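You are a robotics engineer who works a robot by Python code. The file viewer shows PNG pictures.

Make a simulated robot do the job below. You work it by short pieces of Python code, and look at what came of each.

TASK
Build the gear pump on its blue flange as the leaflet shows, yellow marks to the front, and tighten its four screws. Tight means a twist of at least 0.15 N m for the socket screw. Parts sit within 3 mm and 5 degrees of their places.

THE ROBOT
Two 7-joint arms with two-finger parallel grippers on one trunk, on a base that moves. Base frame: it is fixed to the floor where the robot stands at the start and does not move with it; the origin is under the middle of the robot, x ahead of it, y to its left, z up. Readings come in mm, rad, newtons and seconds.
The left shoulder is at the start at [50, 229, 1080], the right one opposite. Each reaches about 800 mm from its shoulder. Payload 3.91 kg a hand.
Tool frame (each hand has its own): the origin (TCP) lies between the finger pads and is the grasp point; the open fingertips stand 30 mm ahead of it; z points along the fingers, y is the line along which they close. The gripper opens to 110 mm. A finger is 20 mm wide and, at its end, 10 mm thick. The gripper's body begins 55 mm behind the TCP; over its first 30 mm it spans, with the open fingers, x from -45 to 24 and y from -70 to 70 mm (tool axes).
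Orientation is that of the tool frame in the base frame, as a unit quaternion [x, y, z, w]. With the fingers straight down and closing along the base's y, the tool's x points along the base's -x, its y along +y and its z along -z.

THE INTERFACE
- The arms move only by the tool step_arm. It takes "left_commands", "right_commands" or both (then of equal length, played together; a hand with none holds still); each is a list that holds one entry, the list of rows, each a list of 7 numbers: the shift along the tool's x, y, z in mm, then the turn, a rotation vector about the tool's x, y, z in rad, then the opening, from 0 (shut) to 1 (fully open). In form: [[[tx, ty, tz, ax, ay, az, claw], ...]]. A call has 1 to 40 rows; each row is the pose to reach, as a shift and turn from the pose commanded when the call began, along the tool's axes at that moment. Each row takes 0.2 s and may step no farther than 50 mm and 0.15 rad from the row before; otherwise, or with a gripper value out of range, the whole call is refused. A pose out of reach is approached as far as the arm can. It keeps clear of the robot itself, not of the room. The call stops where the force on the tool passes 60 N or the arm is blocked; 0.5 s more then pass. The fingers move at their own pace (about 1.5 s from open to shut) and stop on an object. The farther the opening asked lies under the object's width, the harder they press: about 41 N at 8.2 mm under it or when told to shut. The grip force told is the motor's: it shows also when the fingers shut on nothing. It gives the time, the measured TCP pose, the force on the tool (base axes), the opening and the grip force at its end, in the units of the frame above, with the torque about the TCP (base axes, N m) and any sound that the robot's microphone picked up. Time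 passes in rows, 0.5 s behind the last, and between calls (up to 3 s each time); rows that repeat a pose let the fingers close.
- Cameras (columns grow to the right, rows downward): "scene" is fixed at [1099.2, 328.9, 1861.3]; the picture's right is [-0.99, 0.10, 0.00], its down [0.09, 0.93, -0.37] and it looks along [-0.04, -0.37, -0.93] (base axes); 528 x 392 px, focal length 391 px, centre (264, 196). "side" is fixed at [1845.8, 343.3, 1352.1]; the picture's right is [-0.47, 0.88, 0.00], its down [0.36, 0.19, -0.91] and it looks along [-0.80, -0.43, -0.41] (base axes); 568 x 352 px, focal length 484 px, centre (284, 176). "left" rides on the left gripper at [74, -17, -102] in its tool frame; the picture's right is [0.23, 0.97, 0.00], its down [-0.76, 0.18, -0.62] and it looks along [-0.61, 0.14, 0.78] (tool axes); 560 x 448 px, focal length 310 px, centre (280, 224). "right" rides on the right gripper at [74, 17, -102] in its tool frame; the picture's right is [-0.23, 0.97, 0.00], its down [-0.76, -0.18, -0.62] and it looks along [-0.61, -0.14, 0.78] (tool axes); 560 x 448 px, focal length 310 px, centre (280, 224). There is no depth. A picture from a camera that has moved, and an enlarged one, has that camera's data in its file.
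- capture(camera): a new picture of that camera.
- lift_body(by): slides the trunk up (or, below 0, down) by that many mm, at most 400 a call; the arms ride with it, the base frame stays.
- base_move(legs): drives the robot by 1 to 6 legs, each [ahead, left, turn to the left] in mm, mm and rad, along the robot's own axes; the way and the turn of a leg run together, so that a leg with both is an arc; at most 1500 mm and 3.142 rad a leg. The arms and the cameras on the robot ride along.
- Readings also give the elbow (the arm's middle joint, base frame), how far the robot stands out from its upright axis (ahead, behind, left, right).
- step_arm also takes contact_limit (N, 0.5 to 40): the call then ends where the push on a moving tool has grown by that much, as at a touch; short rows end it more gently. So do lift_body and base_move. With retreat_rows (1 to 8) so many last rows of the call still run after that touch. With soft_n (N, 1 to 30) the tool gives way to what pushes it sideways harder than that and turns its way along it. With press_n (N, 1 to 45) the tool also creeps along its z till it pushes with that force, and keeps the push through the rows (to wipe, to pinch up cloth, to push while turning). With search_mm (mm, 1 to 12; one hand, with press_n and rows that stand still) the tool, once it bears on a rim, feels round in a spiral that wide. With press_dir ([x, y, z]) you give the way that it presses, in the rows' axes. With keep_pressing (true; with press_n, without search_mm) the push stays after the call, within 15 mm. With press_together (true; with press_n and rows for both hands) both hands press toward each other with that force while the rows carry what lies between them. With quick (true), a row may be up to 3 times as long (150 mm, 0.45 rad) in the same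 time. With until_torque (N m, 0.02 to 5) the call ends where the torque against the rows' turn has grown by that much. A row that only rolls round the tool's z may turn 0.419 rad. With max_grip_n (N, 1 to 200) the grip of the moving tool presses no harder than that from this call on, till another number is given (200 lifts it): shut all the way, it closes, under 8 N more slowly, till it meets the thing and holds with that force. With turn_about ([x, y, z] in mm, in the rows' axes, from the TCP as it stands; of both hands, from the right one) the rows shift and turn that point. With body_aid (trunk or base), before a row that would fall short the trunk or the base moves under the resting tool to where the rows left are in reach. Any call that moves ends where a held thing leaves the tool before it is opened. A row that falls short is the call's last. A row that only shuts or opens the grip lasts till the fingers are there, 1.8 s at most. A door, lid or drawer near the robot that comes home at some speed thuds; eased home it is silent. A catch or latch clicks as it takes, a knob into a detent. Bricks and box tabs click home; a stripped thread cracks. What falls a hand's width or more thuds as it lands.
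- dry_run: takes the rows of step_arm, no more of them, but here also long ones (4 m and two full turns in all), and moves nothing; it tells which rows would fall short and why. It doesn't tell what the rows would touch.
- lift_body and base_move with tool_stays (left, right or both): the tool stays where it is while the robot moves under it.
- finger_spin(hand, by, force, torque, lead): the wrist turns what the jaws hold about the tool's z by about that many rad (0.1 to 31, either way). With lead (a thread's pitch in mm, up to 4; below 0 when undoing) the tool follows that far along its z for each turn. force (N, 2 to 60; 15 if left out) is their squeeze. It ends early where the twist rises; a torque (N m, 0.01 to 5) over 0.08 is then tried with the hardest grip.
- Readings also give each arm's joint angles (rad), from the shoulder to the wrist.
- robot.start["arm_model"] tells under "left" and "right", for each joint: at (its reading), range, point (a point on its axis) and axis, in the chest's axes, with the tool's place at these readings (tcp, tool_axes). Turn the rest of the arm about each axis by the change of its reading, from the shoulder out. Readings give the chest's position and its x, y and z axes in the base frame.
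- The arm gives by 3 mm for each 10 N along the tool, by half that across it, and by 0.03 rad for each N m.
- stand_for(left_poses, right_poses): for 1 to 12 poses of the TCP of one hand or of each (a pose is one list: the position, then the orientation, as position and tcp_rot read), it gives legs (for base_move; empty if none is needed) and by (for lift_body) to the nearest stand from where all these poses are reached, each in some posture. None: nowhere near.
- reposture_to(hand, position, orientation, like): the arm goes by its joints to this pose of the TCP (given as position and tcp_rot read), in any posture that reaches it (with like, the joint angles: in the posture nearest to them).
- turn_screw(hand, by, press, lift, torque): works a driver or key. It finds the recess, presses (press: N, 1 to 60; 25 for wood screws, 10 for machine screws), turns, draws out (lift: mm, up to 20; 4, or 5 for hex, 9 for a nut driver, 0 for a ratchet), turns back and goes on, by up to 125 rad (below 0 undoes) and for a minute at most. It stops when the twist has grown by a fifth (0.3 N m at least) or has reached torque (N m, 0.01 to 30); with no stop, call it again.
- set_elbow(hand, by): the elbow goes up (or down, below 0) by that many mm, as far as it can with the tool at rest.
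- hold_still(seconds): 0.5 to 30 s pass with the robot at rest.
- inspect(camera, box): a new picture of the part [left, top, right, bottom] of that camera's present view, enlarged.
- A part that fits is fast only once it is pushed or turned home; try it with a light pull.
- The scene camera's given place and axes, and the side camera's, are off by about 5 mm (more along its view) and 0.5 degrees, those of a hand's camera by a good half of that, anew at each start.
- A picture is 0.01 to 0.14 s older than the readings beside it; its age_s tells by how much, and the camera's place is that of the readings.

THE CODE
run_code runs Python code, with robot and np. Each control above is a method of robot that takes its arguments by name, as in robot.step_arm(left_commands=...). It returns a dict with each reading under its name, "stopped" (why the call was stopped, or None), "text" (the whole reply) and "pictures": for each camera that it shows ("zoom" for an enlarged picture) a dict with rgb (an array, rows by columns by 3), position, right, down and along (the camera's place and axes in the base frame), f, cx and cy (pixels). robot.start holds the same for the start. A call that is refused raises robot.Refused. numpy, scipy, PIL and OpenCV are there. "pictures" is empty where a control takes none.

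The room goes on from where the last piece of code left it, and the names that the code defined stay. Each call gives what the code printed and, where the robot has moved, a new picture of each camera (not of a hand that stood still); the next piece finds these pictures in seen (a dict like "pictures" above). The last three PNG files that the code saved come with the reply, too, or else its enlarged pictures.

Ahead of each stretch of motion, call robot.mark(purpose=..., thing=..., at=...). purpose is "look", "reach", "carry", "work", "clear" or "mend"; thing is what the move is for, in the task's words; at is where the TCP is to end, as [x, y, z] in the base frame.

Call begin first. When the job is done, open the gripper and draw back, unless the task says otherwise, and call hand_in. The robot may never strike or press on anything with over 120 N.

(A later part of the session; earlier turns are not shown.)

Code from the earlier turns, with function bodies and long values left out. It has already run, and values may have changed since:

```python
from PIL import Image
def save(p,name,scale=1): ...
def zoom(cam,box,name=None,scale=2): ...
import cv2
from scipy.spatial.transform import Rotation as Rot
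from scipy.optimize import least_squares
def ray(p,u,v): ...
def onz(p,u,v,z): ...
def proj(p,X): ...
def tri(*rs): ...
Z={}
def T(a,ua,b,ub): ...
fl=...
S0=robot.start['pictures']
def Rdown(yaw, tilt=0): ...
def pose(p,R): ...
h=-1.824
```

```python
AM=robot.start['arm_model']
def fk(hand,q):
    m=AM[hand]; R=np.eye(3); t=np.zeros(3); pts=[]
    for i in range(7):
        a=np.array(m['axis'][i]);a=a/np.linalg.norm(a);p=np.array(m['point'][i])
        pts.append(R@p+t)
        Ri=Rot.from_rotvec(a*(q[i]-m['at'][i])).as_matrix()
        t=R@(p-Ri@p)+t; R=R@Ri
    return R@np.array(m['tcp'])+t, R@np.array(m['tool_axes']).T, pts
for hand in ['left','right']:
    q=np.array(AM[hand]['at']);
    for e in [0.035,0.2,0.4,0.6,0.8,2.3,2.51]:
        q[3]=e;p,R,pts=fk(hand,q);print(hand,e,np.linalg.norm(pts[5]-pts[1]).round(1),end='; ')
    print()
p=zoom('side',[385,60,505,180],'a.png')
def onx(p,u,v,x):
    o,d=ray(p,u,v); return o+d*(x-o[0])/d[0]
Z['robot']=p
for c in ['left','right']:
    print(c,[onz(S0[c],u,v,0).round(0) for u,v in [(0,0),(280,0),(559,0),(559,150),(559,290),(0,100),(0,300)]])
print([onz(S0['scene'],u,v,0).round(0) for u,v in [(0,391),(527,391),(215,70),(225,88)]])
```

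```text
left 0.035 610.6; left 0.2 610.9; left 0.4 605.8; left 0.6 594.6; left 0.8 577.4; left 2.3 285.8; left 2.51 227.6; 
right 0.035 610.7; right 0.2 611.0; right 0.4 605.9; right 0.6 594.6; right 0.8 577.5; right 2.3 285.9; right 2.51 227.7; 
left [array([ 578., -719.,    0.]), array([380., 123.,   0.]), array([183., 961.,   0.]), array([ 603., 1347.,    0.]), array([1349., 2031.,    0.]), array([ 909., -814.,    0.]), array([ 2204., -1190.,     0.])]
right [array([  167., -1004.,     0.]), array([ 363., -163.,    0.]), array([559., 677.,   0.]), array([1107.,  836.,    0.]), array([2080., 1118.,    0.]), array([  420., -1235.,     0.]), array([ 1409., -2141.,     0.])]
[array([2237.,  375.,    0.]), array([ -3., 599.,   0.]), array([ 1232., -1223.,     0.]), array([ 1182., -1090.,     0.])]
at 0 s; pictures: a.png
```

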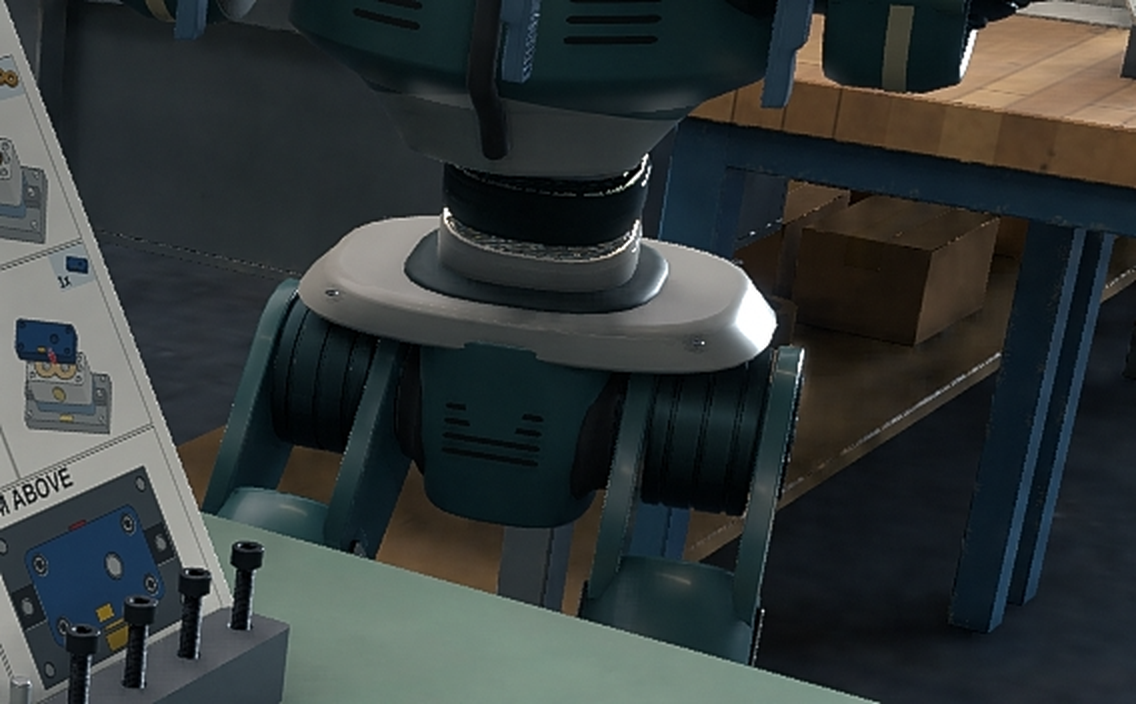

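```python
p=Z['robot']
for nm,u in [('waistL',(444,190)),('waistR',(648,190)),('plateL',(299,285)),('plateR',(776,325)),('hipL',(262,320)),('hipR',(803,355)),('chestR',(690,115)),('platetop',(540,255))]:
    print(nm,onx(p,u[0]/2,u[1]/2,0).round(0))
print('plate front',[onx(p,490/2,350/2,x).round(0) for x in (60,90,120)])
F0=np.array([1165.,77.]); ang=np.radians(-14.5)
U=-np.array([np.cos(ang),np.sin(ang)]); V=np.array([-U[1],U[0]])
print(U,V)
def uv2b(u,v): return F0+U*u+V*v
def b2uv(p): d=np.array(p[:2])-F0; return np.array([d@U,d@V])
H0=np.arctan2(V[1],V[0]); print(H0)
def land(legs,x=0,y=0,h=0):
    for a,l,t in legs:
        x+=a*np.cos(h)-l*np.sin(h); y+=a*np.sin(h)+l*np.cos(h); h+=t
    return x,y,h
for hand in ['left','right']:
  for uu in (-300,-150,0):
    for vv in (200,300,380,420):
        Ps=[pose([*uv2b(uu,vv),885],Rdown(H0)),pose([*uv2b(uu,-20),950],Rdown(H0))]
        r=robot.stand_for(**{hand+'_poses':Ps})
        if r.get('legs') is None: print(hand,uu,vv,None); continue
        x,y,h=land(r['legs']); print(hand,uu,vv,b2uv([x,y]).round(0),round(np.degrees(h-H0)),r['by'],r['legs'])
```

```text
waistL [  0. -40. 885.]
waistR [  0.  86. 901.]
plateL [   0. -128.  810.]
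plateR [  0. 174. 826.]
hipL [   0. -151.  782.]
hipR [  0. 192. 809.]
chestR [  0. 104. 950.]
platetop [  0.  26. 851.]
plate front [array([ 60.,  13., 802.]), array([ 90.,  19., 811.]), array([120.,  25., 821.])]
[-0.97  0.25] [-0.25 -0.97]
-1.8238690683340744
left -300 200 None
left -300 300 None
left -300 380 None
left -300 420 None
left -150 200 [ 87. 722.] 89 0.0 [[900.0, -600.0, 0.0], [0.0, 0.0, -0.262]]
left -150 300 [ 87. 722.] 89 0.0 [[900.0, -600.0, 0.0], [0.0, 0.0, -0.262]]
left -150 380 [ 87. 722.] 104 0.0 [[900.0, -600.0, 0.0]]
left -150 420 [ 87. 722.] 104 0.0 [[900.0, -600.0, 0.0]]
left 0 200 [ 87. 722.] 104 0.0 [[900.0, -600.0, 0.0]]
left 0 300 [ 87. 722.] 104 100.0 [[900.0, -600.0, 0.0]]
left 0 380 [160. 741.] 104 100.0 [[825.0, -600.0, 0.0]]
left 0 420 [160. 741.] 89 200.0 [[825.0, -600.0, 0.0], [0.0, 0.0, -0.262]]
right -300 200 [  60. -370.] 104 -200.0 [[1200.0, 450.0, 0.0]]
right -300 300 [  60. -370.] 89 0.0 [[1200.0, 450.0, 0.0], [0.0, 0.0, -0.262]]
right -300 380 None
right -300 420 None
right -150 200 [ 224. -405.] 104 0.0 [[1050.0, 525.0, 0.0]]
right -150 300 [  60. -370.] 89 -100.0 [[1200.0, 450.0, 0.0], [0.0, 0.0, -0.262]]
right -150 380 [  60. -370.] 89 -100.0 [[1200.0, 450.0, 0.0], [0.0, 0.0, -0.262]]
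right -150 420 None
right 0 200 [ 296. -386.] 104 0.0 [[975.0, 525.0, 0.0]]
right 0 300 [ 296. -386.] 104 0.0 [[975.0, 525.0, 0.0]]
right 0 380 [ 132. -351.] 104 -200.0 [[1125.0, 450.0, 0.0]]
right 0 420 None
at 0 s; pictures: scene, side
```

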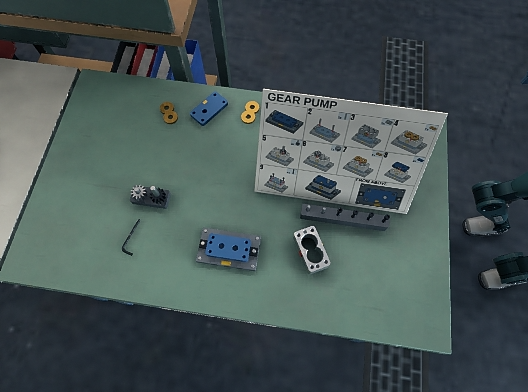

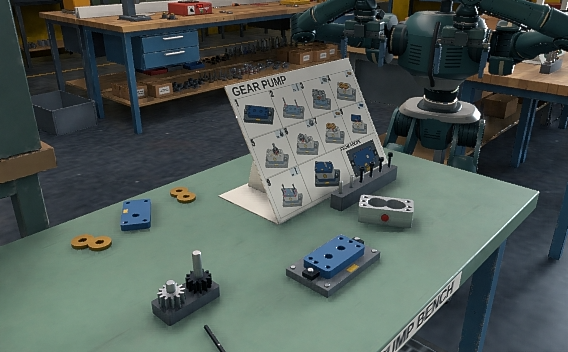

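```python
ST=dict(robot.start)
def upd(r):
    for k,v in r.items():
        if k not in('pictures',): ST[k]=v
    return r
def cur(hand): return np.array(ST[hand+'_position'],float),Rot.from_quat(ST[hand+'_tcp_rot'])
def rel(p0,R0,p,R,g): return [*map(float,R0.inv().apply(np.array(p)-p0)),*map(float,(R0.inv()*R).as_rotvec()),float(g)]
def to_robot(stand,puv,z):
    u0,v0,th=stand  # th: heading CCW from V, deg
    t=np.radians(th); fw=np.array([-np.sin(t),np.cos(t)]); lf=np.array([-np.cos(t),-np.sin(t)])
    d=np.array(puv)-[u0,v0]; return np.array([d@fw,d@lf,z])
def ik(hand,p,R,q0,lift=0):
    lo,hi=np.array(AM[hand]['range']).T
    pc=np.array(p)-[0,0,1080.4+lift]
    def f(q):
        pp,RR,_=fk(hand,q)
        return np.r_[pp-pc,200*Rot.from_matrix(RR.T@R.as_matrix()).as_rotvec(),0.3*(q-q0)]
    s=least_squares(f,np.clip(q0,lo+.02,hi-.02),bounds=(lo+.01,hi-.01))
    return s.x,np.linalg.norm(s.fun[:6])
def test(hand,stand,items):
    p0,R0=cur(hand)
    for nm,puv,z,yaw,tilt in items:   # yaw: deg CCW in table frame, 0 = camera on the -v side
        p=to_robot(stand,puv,z); R=Rdown(np.radians(yaw-stand[2]))*Rot.from_euler('y',np.radians(tilt))
        q,e=ik(hand,p,R,np.array(AM[hand]['at']))
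        r=robot.dry_run(**{hand+'_commands':[[rel(p0,R0,p,R,0.5)]]})
        print(nm,p.round(0),'ik',q,round(e,1),'|',r['text'][:300].replace('\n',' '))
items=[('bushB',(-15,426),881,-10,0),('bushA',(-258,389),881,32,0),('cover',(-139,419),881,-34,0),('fl80',(0,0),915,90,0),('fl-90',(0,0),915,-90,0),('gear',(-214,112),935,0,0),('idler',(-266,112),925,0,0)]
for stand in [(20,-355,-50),(-40,-355,-50)]:
    print(stand); test('left',stand,items)
for c,u in [('left',(310,105)),('left',(165,30)),('right',(272,65)),('right',(430,75))]: 
    X=onz(S0[c],*u,0);print(c,X.round(0),b2uv(X).round(0))
print(b2uv([653,378]),b2uv([1755,96]),b2uv([485,-266]),b2uv([1603,-561]))
print(onz(S0['scene'],463,228,50),onz(S0['scene'],473,192,450))
```

```text
(20, -355, -50)
bushB [475. 621. 881.] ik [ 1.58  1.13 -1.63  0.79 -1.53  1.54 -2.79] 0.0 | every row is in reach
bushA [265. 749. 881.] ik [ 1.62  1.64 -1.65  0.94 -1.56  1.54 -2.41] 0.0 | every row is in reach
cover [376. 695. 881.] ik [ 2.4   1.47 -2.56  1.21 -1.57  1.39 -2.99] 48.5 | left hand would fall short: row 1 (row 1: joint 7 at its end (1 is at the shoulder); short by 114.0 mm and 0.035 rad; another posture of the arm reaches the last pose; with body_aid the robot looks for a place from which the rows are in reach)
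fl80 [213. 285. 915.] ik [ 0.28  1.25 -0.04  2.5  -1.41  2.    0.35] 40.7 | left hand would fall short: row 1 (row 1: joint 4 at its end (1 is at the shoulder); short by 81.0 mm and 0.663 rad; the last pose is in reach with the trunk moved by -150.0 mm; with body_aid the robot looks for a place from which the rows are in reach)
fl-90 [213. 285. 915.] ik [ 0.28  1.25 -0.04  2.5  -1.41  2.   -2.79] 40.7 | left hand would fall short: row 1 (row 1: joint 4 at its end (1 is at the shoulder); short by 85.0 mm and 0.209 rad; the last pose is in reach with the trunk moved by -150.0 mm; with body_aid the robot looks for a place from which the rows are in reach)
gear [121. 508. 935.] ik [ 1.85  2.4  -1.48  2.28 -1.55  1.92 -2.39] 0.0 | every row is in reach
idler [ 81. 542. 925.] ik [ 1.83  2.51 -1.48  2.19 -1.6   1.89 -2.61] 0.0 | every row is in reach
(-40, -355, -50)
bushB [521. 582. 881.] ik [ 1.57  0.97 -1.63  0.67 -1.53  1.54 -2.74] 0.0 | every row is in reach
bushA [311. 710. 881.] ik [ 1.62  1.59 -1.65  1.05 -1.56  1.54 -2.25] 0.0 | every row is in reach
cover [422. 657. 881.] ik [ 1.8   1.38 -1.9   1.14 -1.57  1.45 -2.99] 33.8 | left hand would fall short: row 1 (row 1: joint 7 at its end (1 is at the shoulder); short by 75.0 mm and 0.035 rad; another posture of the arm reaches the last pose; with body_aid the robot looks for a place from which the rows are in reach)
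fl80 [259. 246. 915.] ik [ 0.78  1.1  -0.58  2.5  -1.52  2.    0.56] 13.5 | left hand would fall short: row 1 (row 1: joint 4 at its end (1 is at the shoulder); short by 20.0 mm and 0.192 rad; the last pose is in reach with the trunk moved by -100.0 mm; with body_aid the robot looks for a place from which the rows are in reach)
fl-90 [259. 246. 915.] ik [ 0.78  1.1  -0.58  2.5  -1.52  2.   -2.59] 13.5 | left hand would fall short: row 1 (row 1: joint 4 at its end (1 is at the shoulder); short by 27.0 mm and 0.07 rad; the last pose is in reach with the trunk moved by -100.0 mm; with body_aid the robot looks for a place from which the rows are in reach)
gear [167. 470. 935.] ik [ 1.83  2.24 -1.52  2.35 -1.5   1.87 -2.14] 0.0 | every row is in reach
idler [127. 503. 925.] ik [ 1.83  2.39 -1.52  2.3  -1.56  1.86 -2.37] 0.0 | every row is in reach
left [664. 304.   0.] [542. -95.]
left [ 543. -222.    0.] [527. 446.]
right [ 534. -231.    0.] [534. 456.]
right [691. 303.   0.] [ 515. -100.]
[ 571.06 -163.22] [-566.45 -166.12] [572.46 502.33] [-583.79  508.01]
[  89.64 -123.73   50.  ] [ 232.1  -162.47  450.  ]
at 0 s; pictures: scene, side
```

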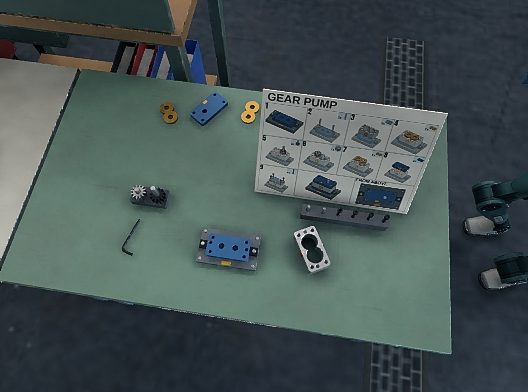

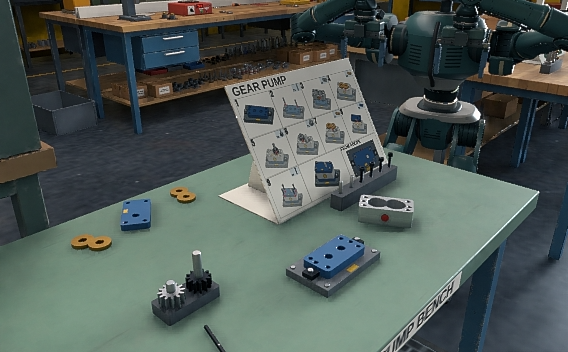

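```python
items=[('pin1',(190,130),925,0,0),('pin2hi',(230,130),1000,0,0),('hL',(-46,8),960,0,0),('hR',(46,0),925,0,0),('body',(212,27),890,22,0),('bodyhi',(212,27),980,22,0),('bodyfl',(0,0),920,-90,0),('bodyflhi',(0,0),990,-90,0),('scr4',(390,130),940,0,0),('scrFL',(-44,-19),1020,0,0)]
for stand in [(60,-400,0)]:
    print(stand); test('right',stand,items)
Z['sc_shelf']=zoom('scene',[100,0,260,120],'a.png')
Z['sd_shelf']=zoom('side',[0,100,330,260],'b.png')
```

```text
(60, -400, 0)
pin1 [ 530. -130.  925.] ik [ 1.55  0.48 -1.42  1.41 -1.62  1.7  -2.22] 0.0 | every row is in reach
pin2hi [ 530. -170. 1000.] ik [ 1.66  0.55 -1.35  1.38 -1.54  1.84 -2.29] 0.0 | every row is in reach
hL [408. 106. 960.] ik [ 1.64 -0.07 -1.43  1.38 -1.53  1.72 -1.68] 0.0 | right hand would fall short: row 1 (row 1: the arm would meet the other arm; short by 97.0 mm and 0.0 rad; the last pose is in reach with the trunk moved by 150.0 mm; with body_aid the robot looks for a place from which the rows are in reach)
hR [400.  14. 925.] ik [ 1.54  0.23 -1.42  1.72 -1.58  1.71 -1.65] 0.0 | every row is in reach
body [ 427. -152.  890.] ik [ 1.44  0.73 -1.41  1.91 -1.64  1.67 -2.35] 0.0 | every row is in reach
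bodyhi [ 427. -152.  980.] ik [ 1.58  0.69 -1.29  1.87 -1.48  1.84 -2.34] 0.0 | every row is in reach
bodyfl [400.  60. 920.] ik [ 1.53  0.09 -1.44  1.59 -1.61  1.7  -0.07] 0.0 | right hand would fall short: row 1 (row 1: the arm would meet the other arm; short by 52.0 mm and 0.297 rad; the last pose is in reach with the trunk moved by 150.0 mm; with body_aid the robot looks for a place from which the rows are in reach)
bodyflhi [400.  60. 990.] ik [ 1.73  0.08 -1.43  1.55 -1.42  1.72 -0.08] 0.0 | right hand would fall short: row 1 (row 1: the arm would meet the other arm; short by 41.0 mm and 0.262 rad; the last pose is in reach with the trunk moved by 200.0 mm; with body_aid the robot looks for a place from which the rows are in reach)
scr4 [ 530. -330.  940.] ik [ 1.55  0.88 -1.38  1.4  -1.61  1.74 -2.63] 0.0 | every row is in reach
scrFL [ 381.  104. 1020.] ik [ 1.75 -0.07 -1.35  1.43 -1.42  1.8  -1.6 ] 0.0 | right hand would fall short: row 1 (row 1: the arm would meet the other arm; short by 73.0 mm and 0.0 rad; the last pose is in reach with the trunk moved by 200.0 mm; with body_aid the robot looks for a place from which the rows are in reach)
at 0 s; pictures: scene, side, a.png, b.png
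```

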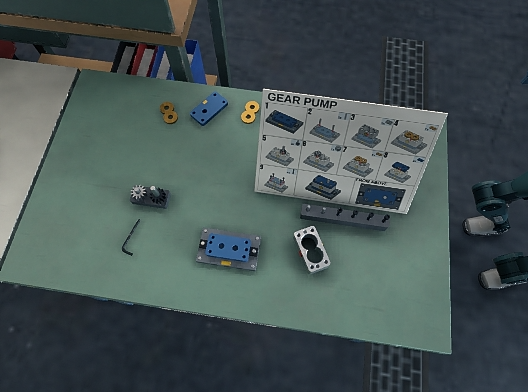

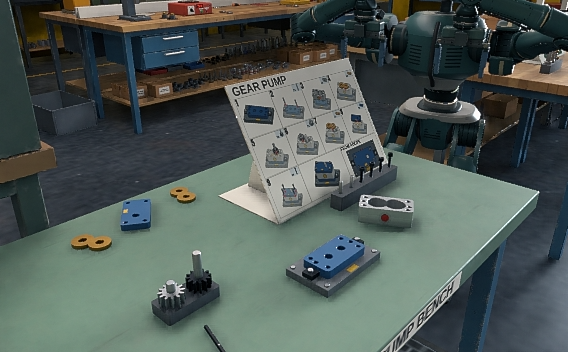

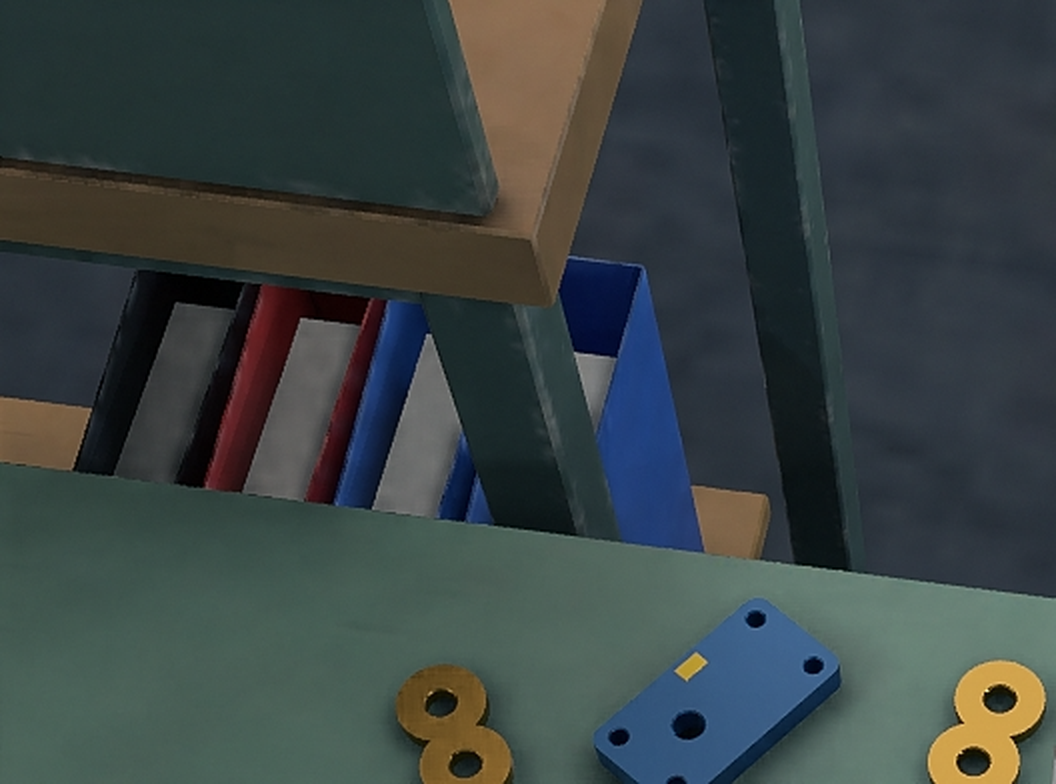

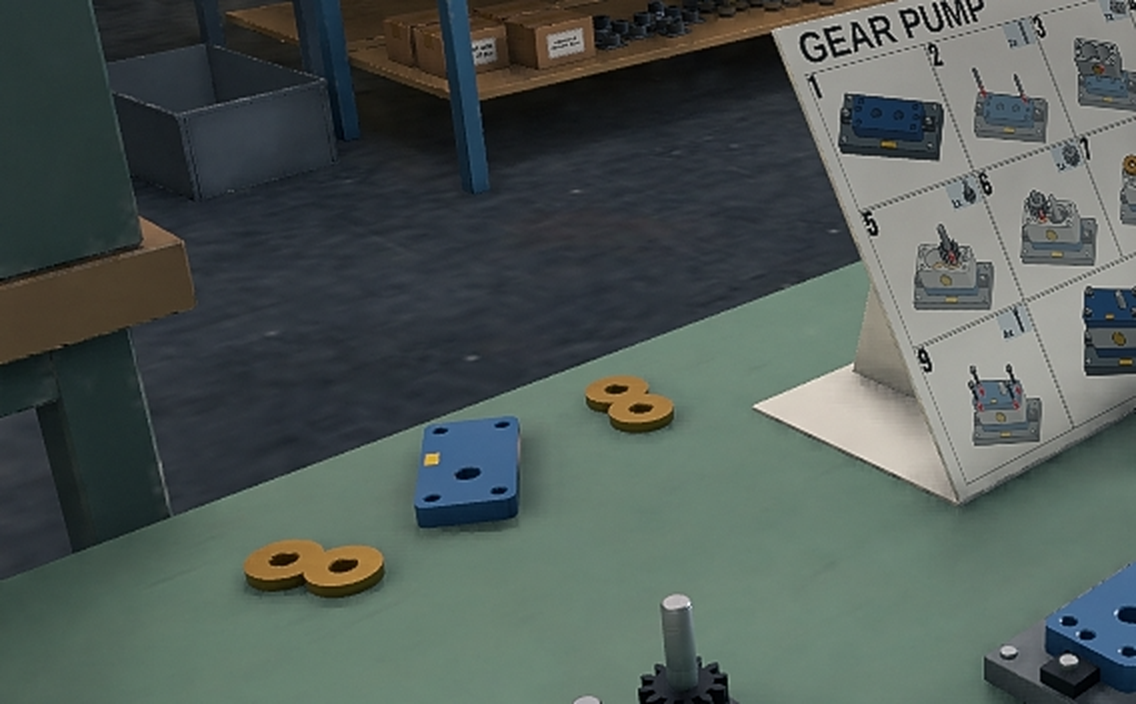

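```python
for a,b in [((533,236),(185,240)),((553,303),(195,307)),((485,215),(142,243))]:
    X,e=T('sc_shelf',a,'sd_shelf',b);print(X,b2uv(X),e)
X=onz(Z['sd_shelf'],755/2,407/2,850);print('leaflet foot',b2uv(X)); X=onz(Z['sd_shelf'],958/2,503/2,850);print(b2uv(X)); X=onz(Z['sd_shelf'],853/2,368/2,850);print(b2uv(X))
def arc(x,y,h,leg,s=1):
    a,l,t=np.array(leg)*s
    if abs(t)<1e-6: dx,dy=a,l
    else: dx=(a*np.sin(t)-l*(1-np.cos(t)))/t; dy=(a*(1-np.cos(t))+l*np.sin(t))/t
    return x+dx*np.cos(h)-dy*np.sin(h), y+dx*np.sin(h)+dy*np.cos(h), h+t
def leg_to(x,y,h,X,Y,Hh):
    t=(Hh-h+np.pi)%(2*np.pi)-np.pi; d=Rot.from_euler('z',-h).apply([X-x,Y-y,0])[:2]
    if abs(t)<1e-6: return [float(d[0]),float(d[1]),0.]
    M=np.array([[np.sin(t),-(1-np.cos(t))],[1-np.cos(t),np.sin(t)]])/t
    a,l=np.linalg.solve(M,d); return [float(a),float(l),float(t)]
l1=[0,780*1.55,-1.55]
x,y,h=arc(0,0,0,l1); print(x,y,b2uv([x,y]))
l2=leg_to(x,y,h,*uv2b(60,-410),H0); print(l2)
for s in np.linspace(0,1,7): xx,yy,hh=arc(0,0,0,l1,s); print(b2uv([xx,yy]).round(0),round(np.degrees(hh-H0)))
for s in np.linspace(0,1,5): xx,yy,hh=arc(x,y,h,l2,s); print(b2uv([xx,yy]).round(0),round(np.degrees(hh-H0)))
```

```text
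[1249.32 -514.98  998.35] [-229.86  552.01] [2.78, 2.78]
[1249.1  -519.11  953.85] [-230.67  556.06] [2.76, 2.76]
[1269.3  -526.25 1001.08] [-252.02  557.92] [2.64, 2.64]
leaflet foot [ 42.51 359.4 ]
[ 41.17 170.9 ]
[129.38 355.54]
763.780034313588 779.8313360676984 [ 564.42 -579.99]
[237.99507638905146, 477.9812574727109, -0.2738690683340743]
[1109.  366.] 104
[1133.  167.] 90
[1107.  -32.] 75
[1030. -218.] 60
[ 908. -378.] 45
[ 749. -501.] 30
[ 564. -580.] 16
[ 564. -580.] 16
[ 434. -551.] 12
[ 306. -512.] 8
[ 181. -465.] 4
[  60. -410.] 0
at 0 s; pictures: none, as the robot has not moved
```

```python
robot.mark(purpose='reach',thing='dowel pins',at=[*map(float,uv2b(229,-29)),1078.])
r=upd(robot.base_move(legs=[l1,l2]))
print(r['text'])
print(b2uv(r['robot x, y, heading']), r['robot x, y, heading'][2]-H0)
```

```text
t: 15.5
left_position: [1252.0, 120.1, 1077.5]
left_tcp_rot: [0.785, 0.619, 0.001, 0.0]
left_wrist_force: [-1.2, -0.4, 0.0]
left_ft_torque: [-0.03, 0.0, -0.04]
left_gripper_width: 110.2
left_finger_force: 0.0
left_joint angles: [1.899, 0.618, -1.367, 1.813, -1.201, 1.876, -1.859]
left_elbow: [1536.7, 154.6, 1171.0]
right_position: [970.5, 205.8, 1077.5]
right_tcp_rot: [0.786, 0.618, -0.001, 0.0]
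right_wrist_force: [0.8, 1.7, -1.6]
right_ft_torque: [0.02, 0.0, -0.02]
right_gripper_width: 109.9
right_finger_force: 0.1
right_joint angles: [1.761, 0.726, -1.168, 1.909, -1.234, 2.011, -1.854]
right_elbow: [747.4, 357.0, 1130.7]
trunk travel left (down, up): [-300.0, 203.0]
robot x, y, heading: [1225.5, 535.9, -1.809]
stands out: [442.0, 295.0, 456.0, 489.0]
chest position: [1224.8, 536.4, 1080.6]
chest axes: [[-0.2366, -0.9716, 0.0002], [0.9716, -0.2366, 0.0002], [-0.0002, 0.0002, 1.0]]
cut short: leg 1
[  56.33 -459.43] 0.01486906833407442
at 15 s; pictures: scene, right, left, side
```

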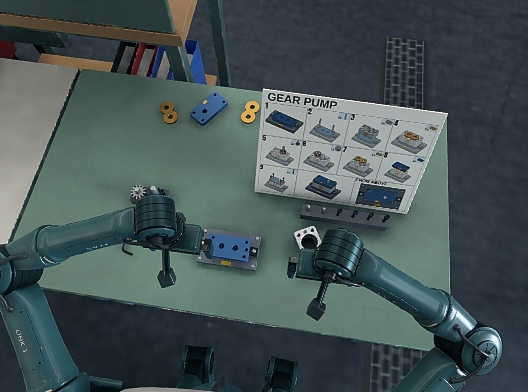

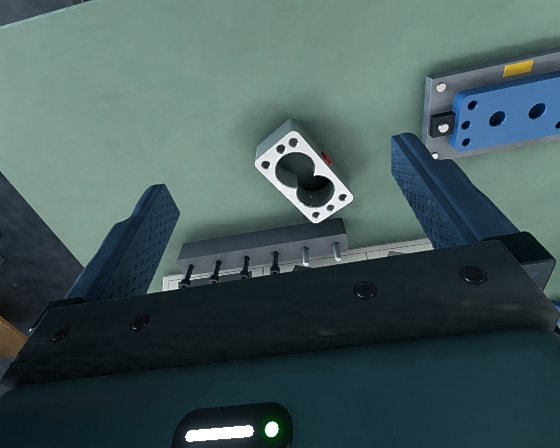

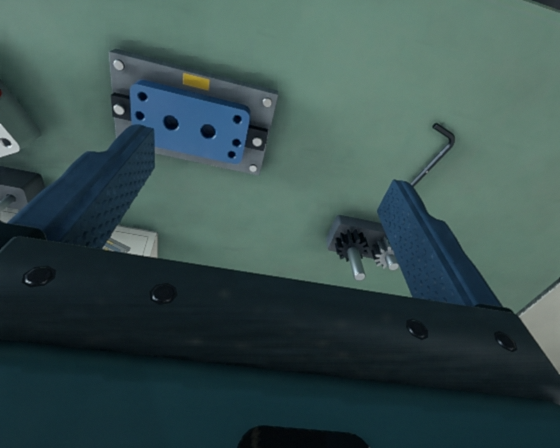

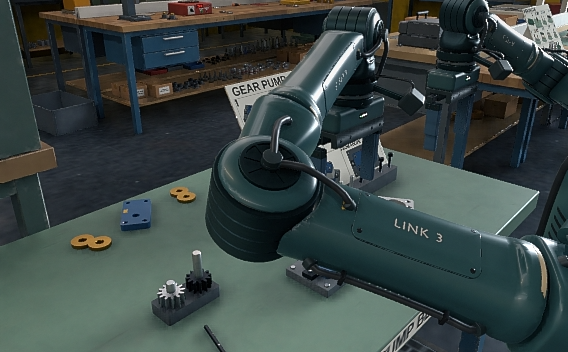

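```python
print(r['stopped'], r.get('cut short'))
def hzoom(cam,box,name=None,scale=2):
    p=zoom(cam,box,name,scale)
    if cam in('left','right'): p['tcp']=cur(cam); p['w']=ST[cam+'_gripper_width']
    p['cam']=cam
    return p
def mark_pts(p,Xs,name,scale=2,col=(255,0,0)):
    im=cv2.resize(np.array(p['rgb']).astype(np.uint8),None,fx=scale,fy=scale,interpolation=cv2.INTER_CUBIC)
    for X in Xs:
        u=proj(p,X)*scale-0.5
        cv2.circle(im,(int(round(u[0]*16)),int(round(u[1]*16))),24,col,-1,cv2.LINE_AA,4)
    Image.fromarray(im).save(name)
def tipcorners(hand):
    p0,R0=cur(hand); w=ST[hand+'_gripper_width']/2
    return [p0+R0.apply([x,y,30]) for x in(-10,10) for y in(-w,w,-w-10,w+10)]
Z['r_f1']=hzoom('right',[110,165,210,245]); mark_pts(Z['r_f1'],tipcorners('right'),'a.png')
Z['r_f2']=hzoom('right',[365,115,465,195]); mark_pts(Z['r_f2'],tipcorners('right'),'b.png')
Z['r0']=hzoom('right',[170,105,400,289],'c.png')
p=Z['r0'];p0,R0=cur('right')
print(R0.inv().apply(p['position']-p0),[R0.inv().apply(p[k]).round(4).tolist() for k in('right','down','along')],p['f'],p['cx'],p['cy'])
print(seen['right']['f'],seen['right']['cx'],seen['right']['cy'],seen['scene']['f'],seen['side']['f'])
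```

```text
None leg 1
[  73.08   18.   -103.84] [[-0.2287, 0.9734, -0.0003], [-0.7609, -0.1789, -0.6238], [-0.6073, -0.1424, 0.7815]] 755.2 267.8 289.7
310.2 280.0 224.0 391.4 483.6
at 15 s; pictures: a.png, b.png, c.png
```

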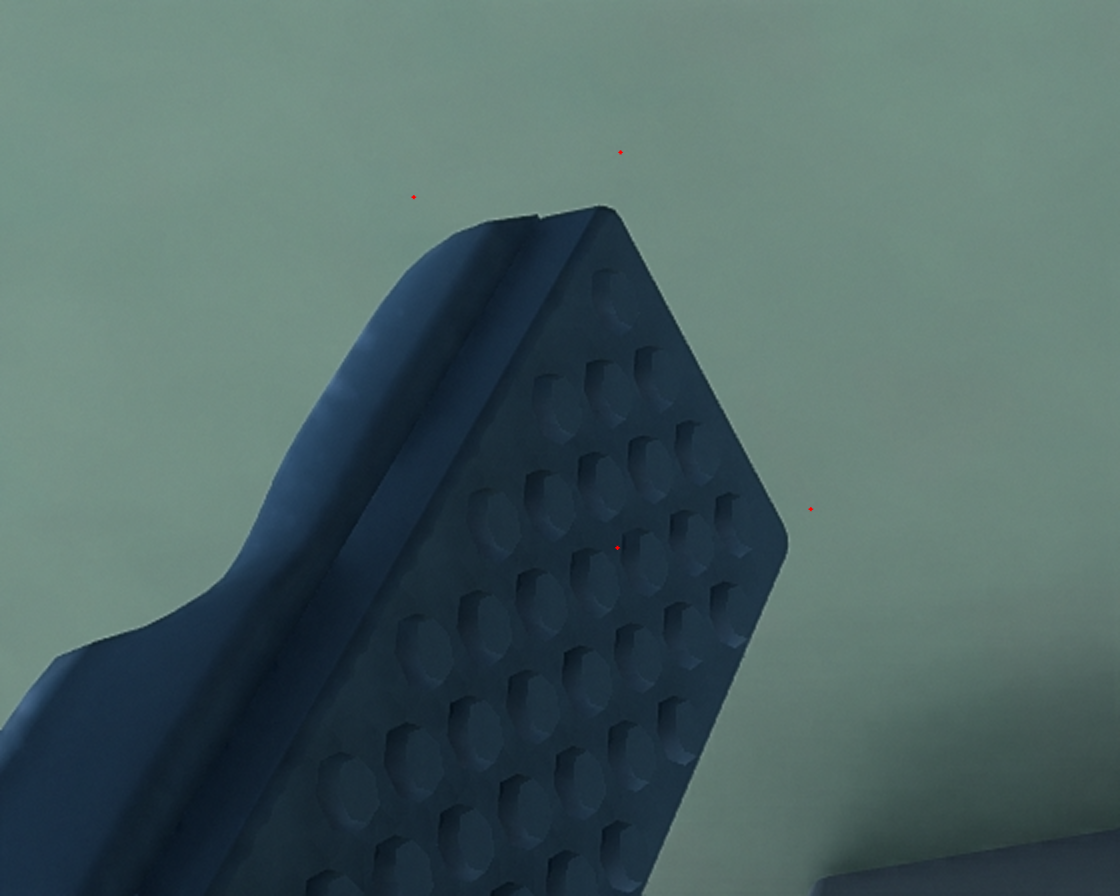

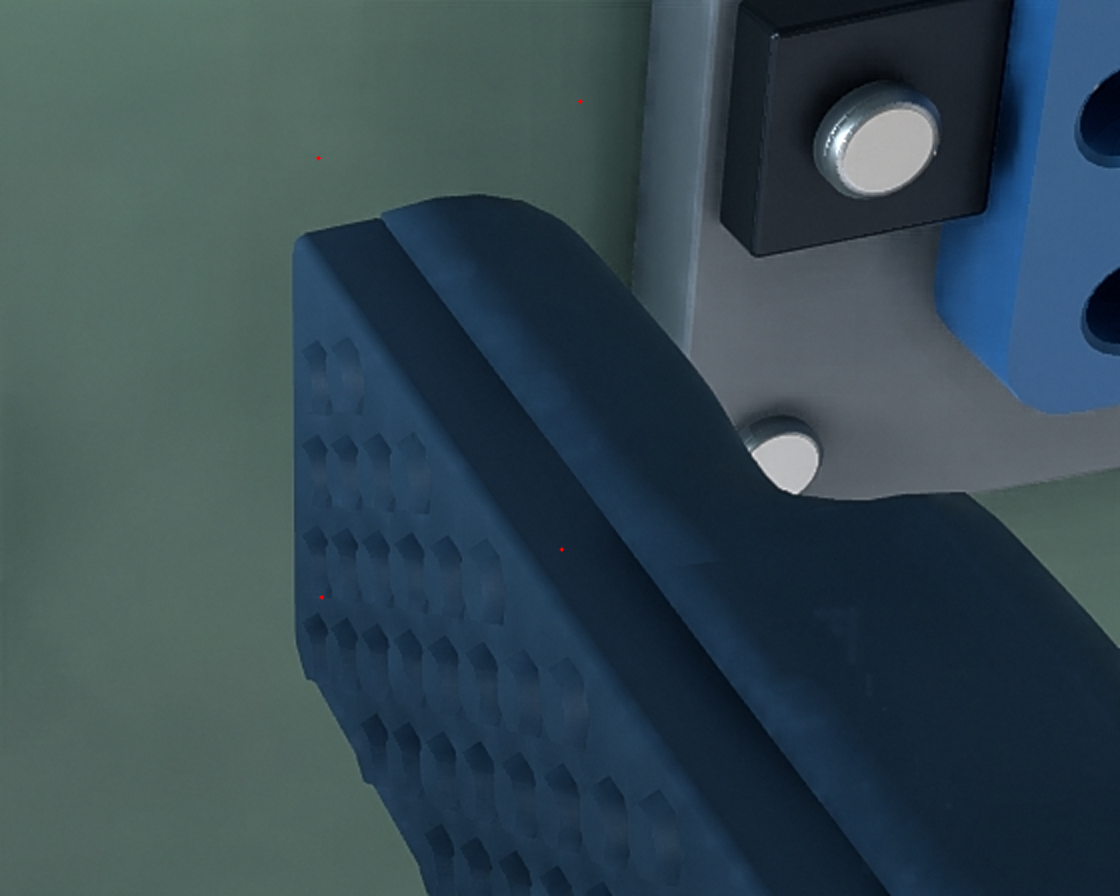

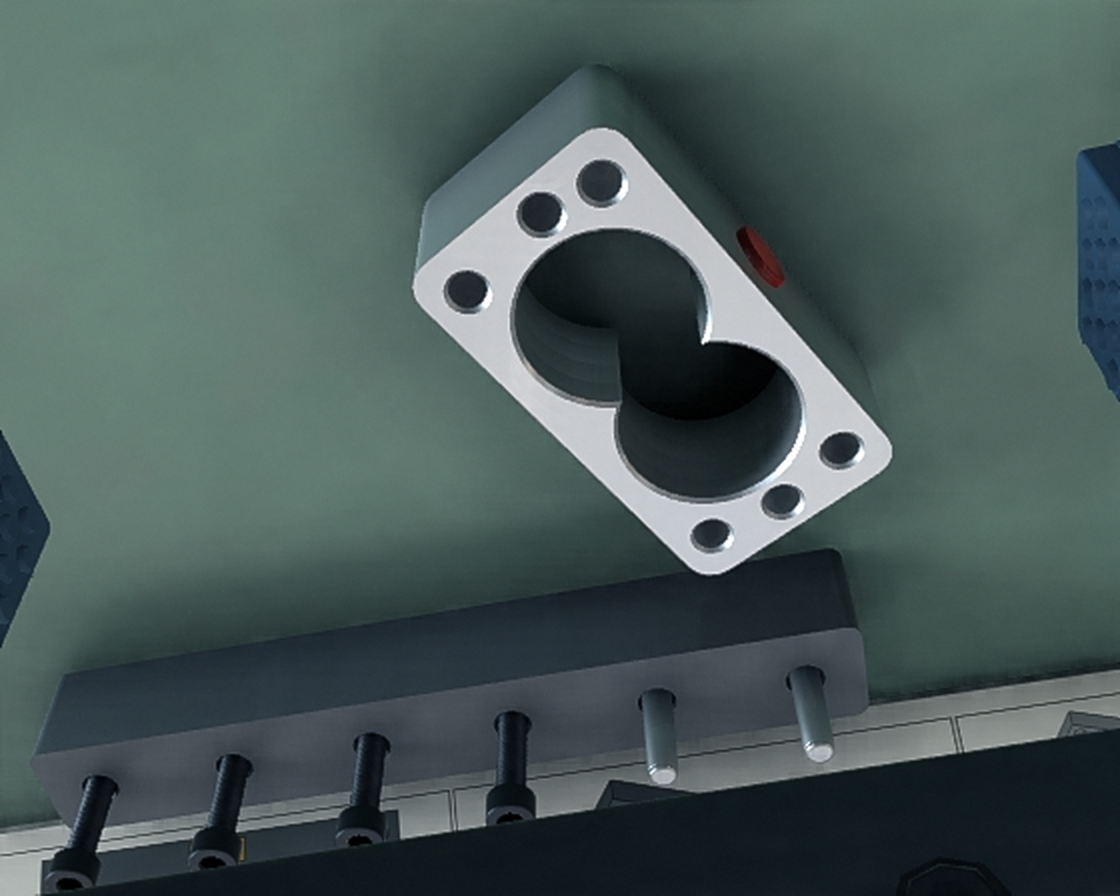

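```python
np.set_printoptions(precision=3)
def camrel(p,pos,rot):
    R0=Rot.from_quat(rot); return R0.inv().apply(p['position']-np.array(pos)),np.array([R0.inv().apply(p[k]) for k in('right','down','along')])
for hand in('left','right'):
    for rr,pics in((robot.start,S0),(r,seen)):
        a,b=camrel(pics[hand],rr[hand+'_position'],rr[hand+'_tcp_rot']); print(hand,a,b.round(4).tolist())
        pp,RR,_=fk(hand,rr[hand+'_joint angles']); C=np.array(rr['chest axes']).T
        print('  fk',np.array(rr['chest position'])+C@pp,'read',rr[hand+'_position'],'cam',pics[hand]['position'])
print(r['right_position'],r['right_tcp_rot'],type(r['right_position']))
print(r['pictures'].keys(),[ (k,v['position']) for k,v in r['pictures'].items()])
c=robot.capture(camera='right'); print(c['text'], c['pictures']['right']['position'], Z['r0']['position'])
```

```text
left [  72.663  -15.609 -104.1  ] [[0.2253, 0.9743, 0.0003], [-0.761, 0.1762, -0.6243], [-0.6084, 0.1405, 0.7811]]
  fk [ 397.478  125.657 1076.375] read [396.6, 125.8, 1075.4] cam [ 324.   109.9 1179.5]
left [  74.243  -15.995 -101.803] [[0.2246, 0.9745, 0.0014], [-0.7621, 0.1765, -0.6231], [-0.6075, 0.1388, 0.7822]]
  fk [1253.067  120.116 1076.68 ] read [1252.0, 120.1, 1077.5] cam [1253.6  195.9 1179.4]
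right [  72.863   16.946 -101.946] [[-0.229, 0.9734, -0.0011], [-0.7623, -0.18, -0.6217], [-0.6054, -0.1414, 0.7833]]
  fk [ 380.89  -168.714 1077.725] read [381.0, -169.0, 1078.2] cam [ 307.9 -152.2 1180. ]
right [  73.082   18.002 -103.837] [[-0.2287, 0.9734, -0.0003], [-0.7609, -0.1789, -0.6238], [-0.6073, -0.1424, 0.7815]]
  fk [ 970.98   205.882 1077.967] read [970.5, 205.8, 1077.5] cam [1005.4  272.7 1181.2]
[970.5, 205.8, 1077.5] [0.786, 0.618, -0.001, 0.0] <class 'list'>
dict_keys([]) []
taken [1005.4  272.7 1181.2] [1005.4  272.7 1181.2]
at 15 s; pictures: none, as the robot has not moved
```

```python
from scipy import ndimage as ndi
from scipy.optimize import minimize
np.set_printoptions(precision=2)
EX=np.array([U[0],U[1],0.]);EY=np.array([V[0],V[1],0.]);EZ=np.array([0,0,1.])
def W(u,v,z): return np.array([*uv2b(u,v),z])
def Wi(X): return np.array([*b2uv(X),X[2]])
def sample(p,X,order=1):
    uv=proj(p,X)-0.5; im=p.setdefault('flt',np.array(p['rgb']).astype(np.float32))
    return np.stack([ndi.map_coordinates(im[...,c],[uv[...,1],uv[...,0]],order=order,mode='constant') for c in range(3)],-1)
def rectify(p,C,hw,hh,res,ex=EX,ey=EY):
    xs=np.arange(-hw,hw+1e-6,res);ys=np.arange(hh,-hh-1e-6,-res)
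    X=np.array(C)+xs[None,:,None]*ex+ys[:,None,None]*ey
    return np.clip(sample(p,X,3),0,255).astype(np.uint8)
def circ_score(p,C,rad,angs,d,ex=EX,ey=EY,sat=12.,sign=0):
    dirs=np.cos(angs)[:,None]*ex+np.sin(angs)[:,None]*ey
    C=np.array(C)[...,None,:]
    a=sample(p,C+dirs*(rad+d));b=sample(p,C+dirs*(rad-d))
    g=np.linalg.norm(a-b,axis=-1) if sign==0 else np.maximum(0,sign*(a-b).sum(-1)/1.7)
    g=g*((a.sum(-1)>0)&(b.sum(-1)>0))
    return np.log1p(g/sat).mean(-1)
def fit_circle(p,C,rad,search=1.5,a0=0,a1=360,free_r=0,ex=EX,ey=EY,sign=0,n=72):
    angs=np.radians(np.linspace(a0,a1,n,endpoint=False)); C=np.array(C,float)
    mmpp=np.linalg.norm(C-p['position'])/p['f']; d=max(0.2,0.8*mmpp)
    st=max(0.15,search/14); g=np.arange(-search,search+1e-6,st)
    G=C+g[:,None,None]*ex+g[None,:,None]*ey
    best=None
    for rr in ([rad] if not free_r else rad+np.linspace(-free_r,free_r,7)):
        s=circ_score(p,G,rr,angs,max(d,st),ex,ey,sign=sign); i,j=np.unravel_index(s.argmax(),s.shape)
        if best is None or s[i,j]>best[0]: best=(s[i,j],g[i],g[j],rr)
    f=lambda x:-circ_score(p,C+x[0]*ex+x[1]*ey,x[2] if free_r else rad,angs,d,ex,ey,sign=sign)
    x0=np.array(best[1:]); o=minimize(f,x0,method='Nelder-Mead',options=dict(initial_simplex=x0+np.r_[np.zeros((1,3)),0.15*np.eye(3)],xatol=.005,fatol=1e-5))
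    return C+o.x[0]*ex+o.x[1]*ey,(o.x[2] if free_r else rad),-o.fun
def draw(p,circles,name=None,scale=2,lines=(),col=(255,0,0),gain=1.):
    im=cv2.resize(np.clip(np.array(p['rgb'])*gain,0,255).astype(np.uint8),None,fx=scale,fy=scale,interpolation=cv2.INTER_CUBIC)
    for c in circles:
        C,rad=c[:2]; ex,ey=(c[2],c[3]) if len(c)>2 else (EX,EY)
        a=np.linspace(0,2*np.pi,int(max(16,rad*5)),endpoint=False)
        for u in proj(p,np.array(C)+rad*(np.cos(a)[:,None]*ex+np.sin(a)[:,None]*ey))*scale-0.5:
            if np.abs(u).max()<1e4: cv2.circle(im,(int(u[0]*16),int(u[1]*16)),16,col,-1,cv2.LINE_AA,4)
    for A,B in lines:
        for u in proj(p,np.linspace(A,B,int(max(2,np.linalg.norm(np.array(A)-B)/1.2))))*scale-0.5:
            if np.abs(u).max()<1e4: cv2.circle(im,(int(u[0]*16),int(u[1]*16)),16,(255,255,0),-1,cv2.LINE_AA,4)
    if name: Image.fromarray(im).save(name)
    return im
Z['l0']=hzoom('left',[105,45,285,189])
Z['r1']=hzoom('right',[420,50,560,162])
p=Z['l0']
a=rectify(p,W(0,0,878.7),75,50,0.14); Image.fromarray(a).save('a.png')
a=rectify(Z['sc_fl'],W(0,0,878.7),75,50,0.14); Image.fromarray(a).save('b.png')
a=rectify(Z['r0'],W(212,27,885),65,65,0.14); Image.fromarray(a).save('c.png')
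```

```text
at 15 s; pictures: a.png, b.png, c.png
```

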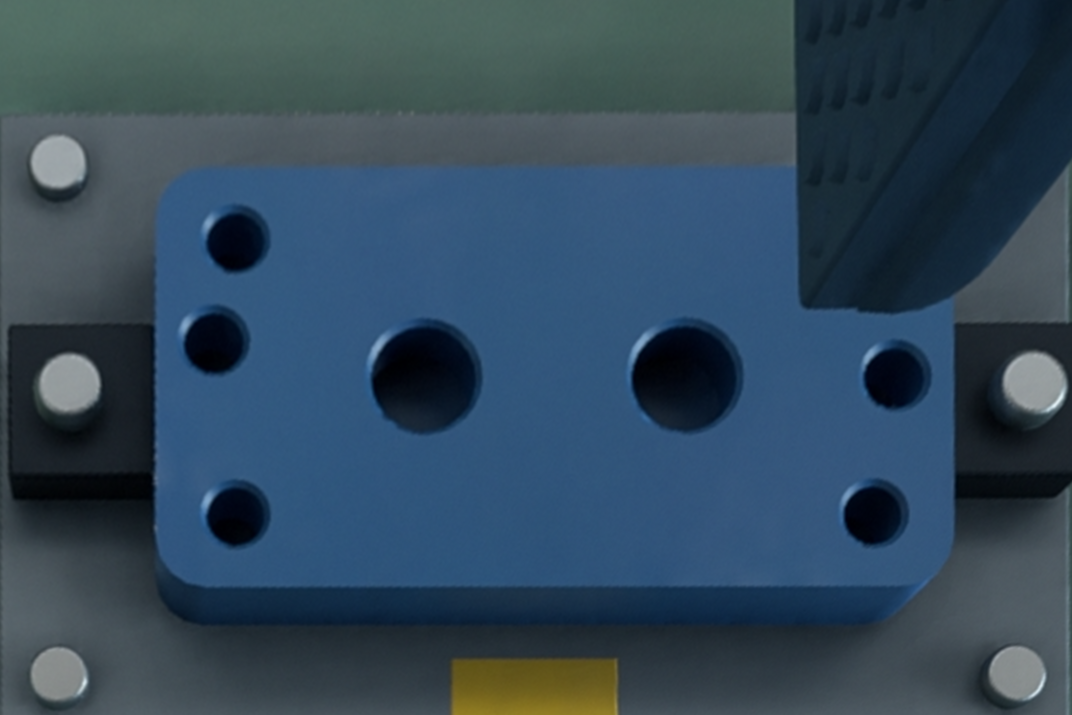

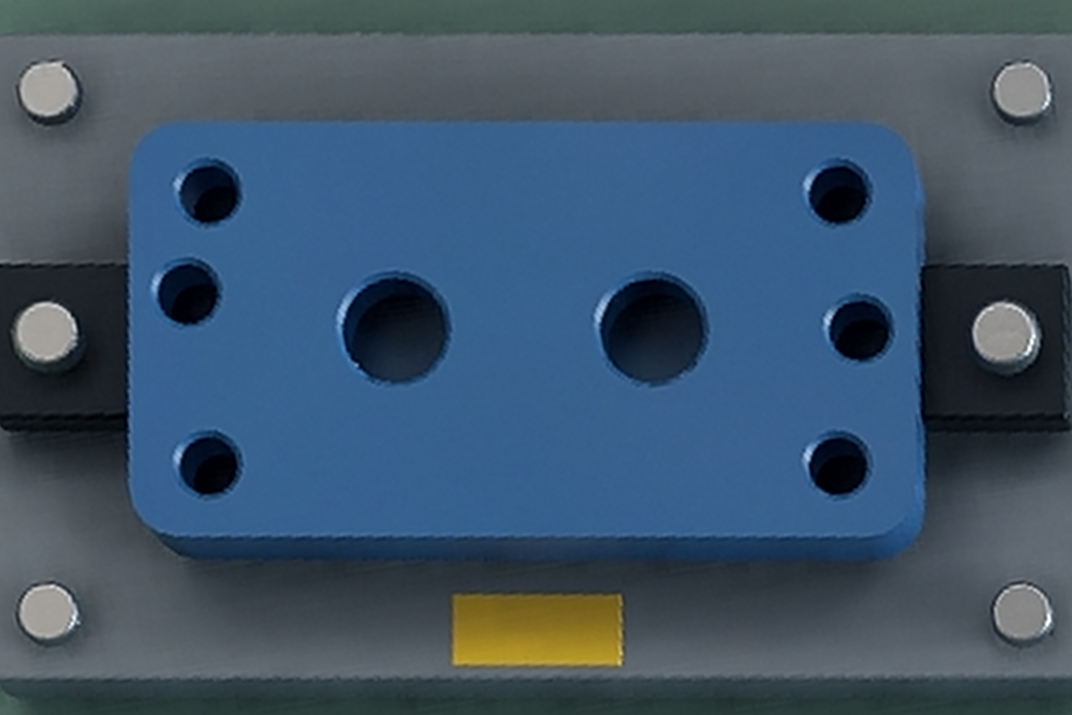

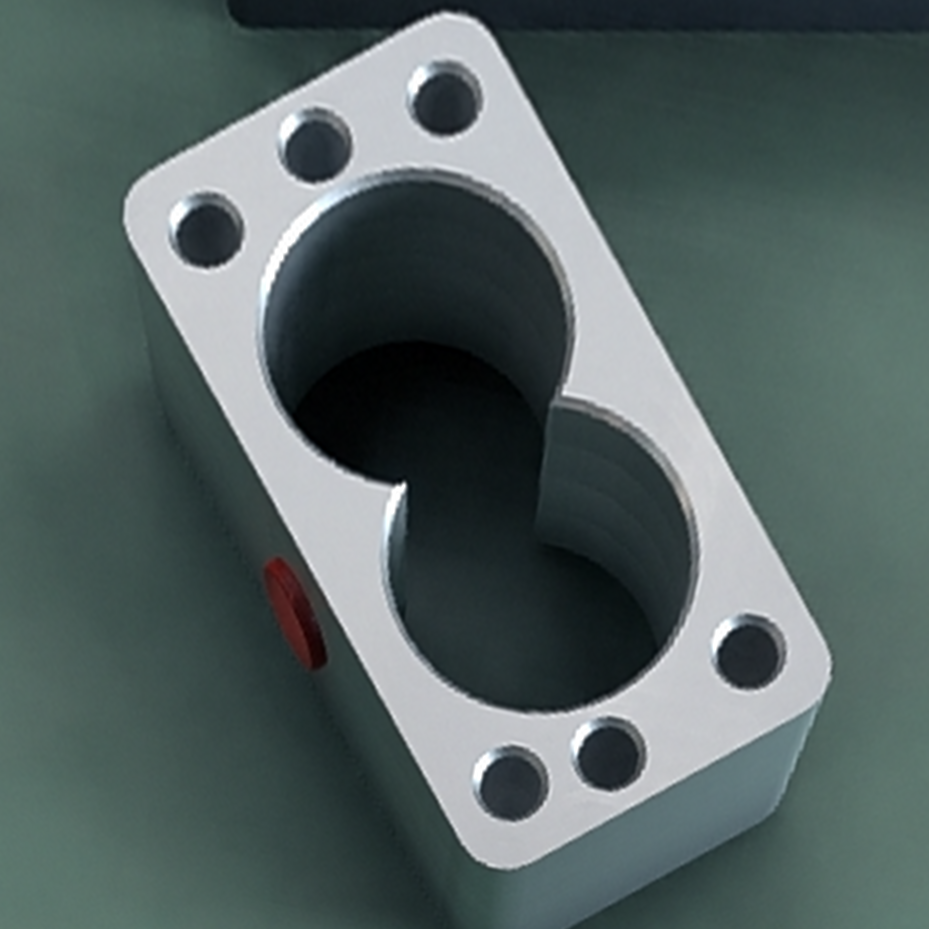

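```python
Z['l_f1']=hzoom('left',[90,105,190,185]); mark_pts(Z['l_f1'],tipcorners('left'),'a.png')
Z['l_f2']=hzoom('left',[350,165,450,245]); mark_pts(Z['l_f2'],tipcorners('left'),'b.png')
Z['l_gear']=hzoom('left',[315,205,415,285],'c.png')
Z['r_rack']=hzoom('right',[260,205,360,285])
```

```text
at 15 s; pictures: a.png, b.png, c.png
```

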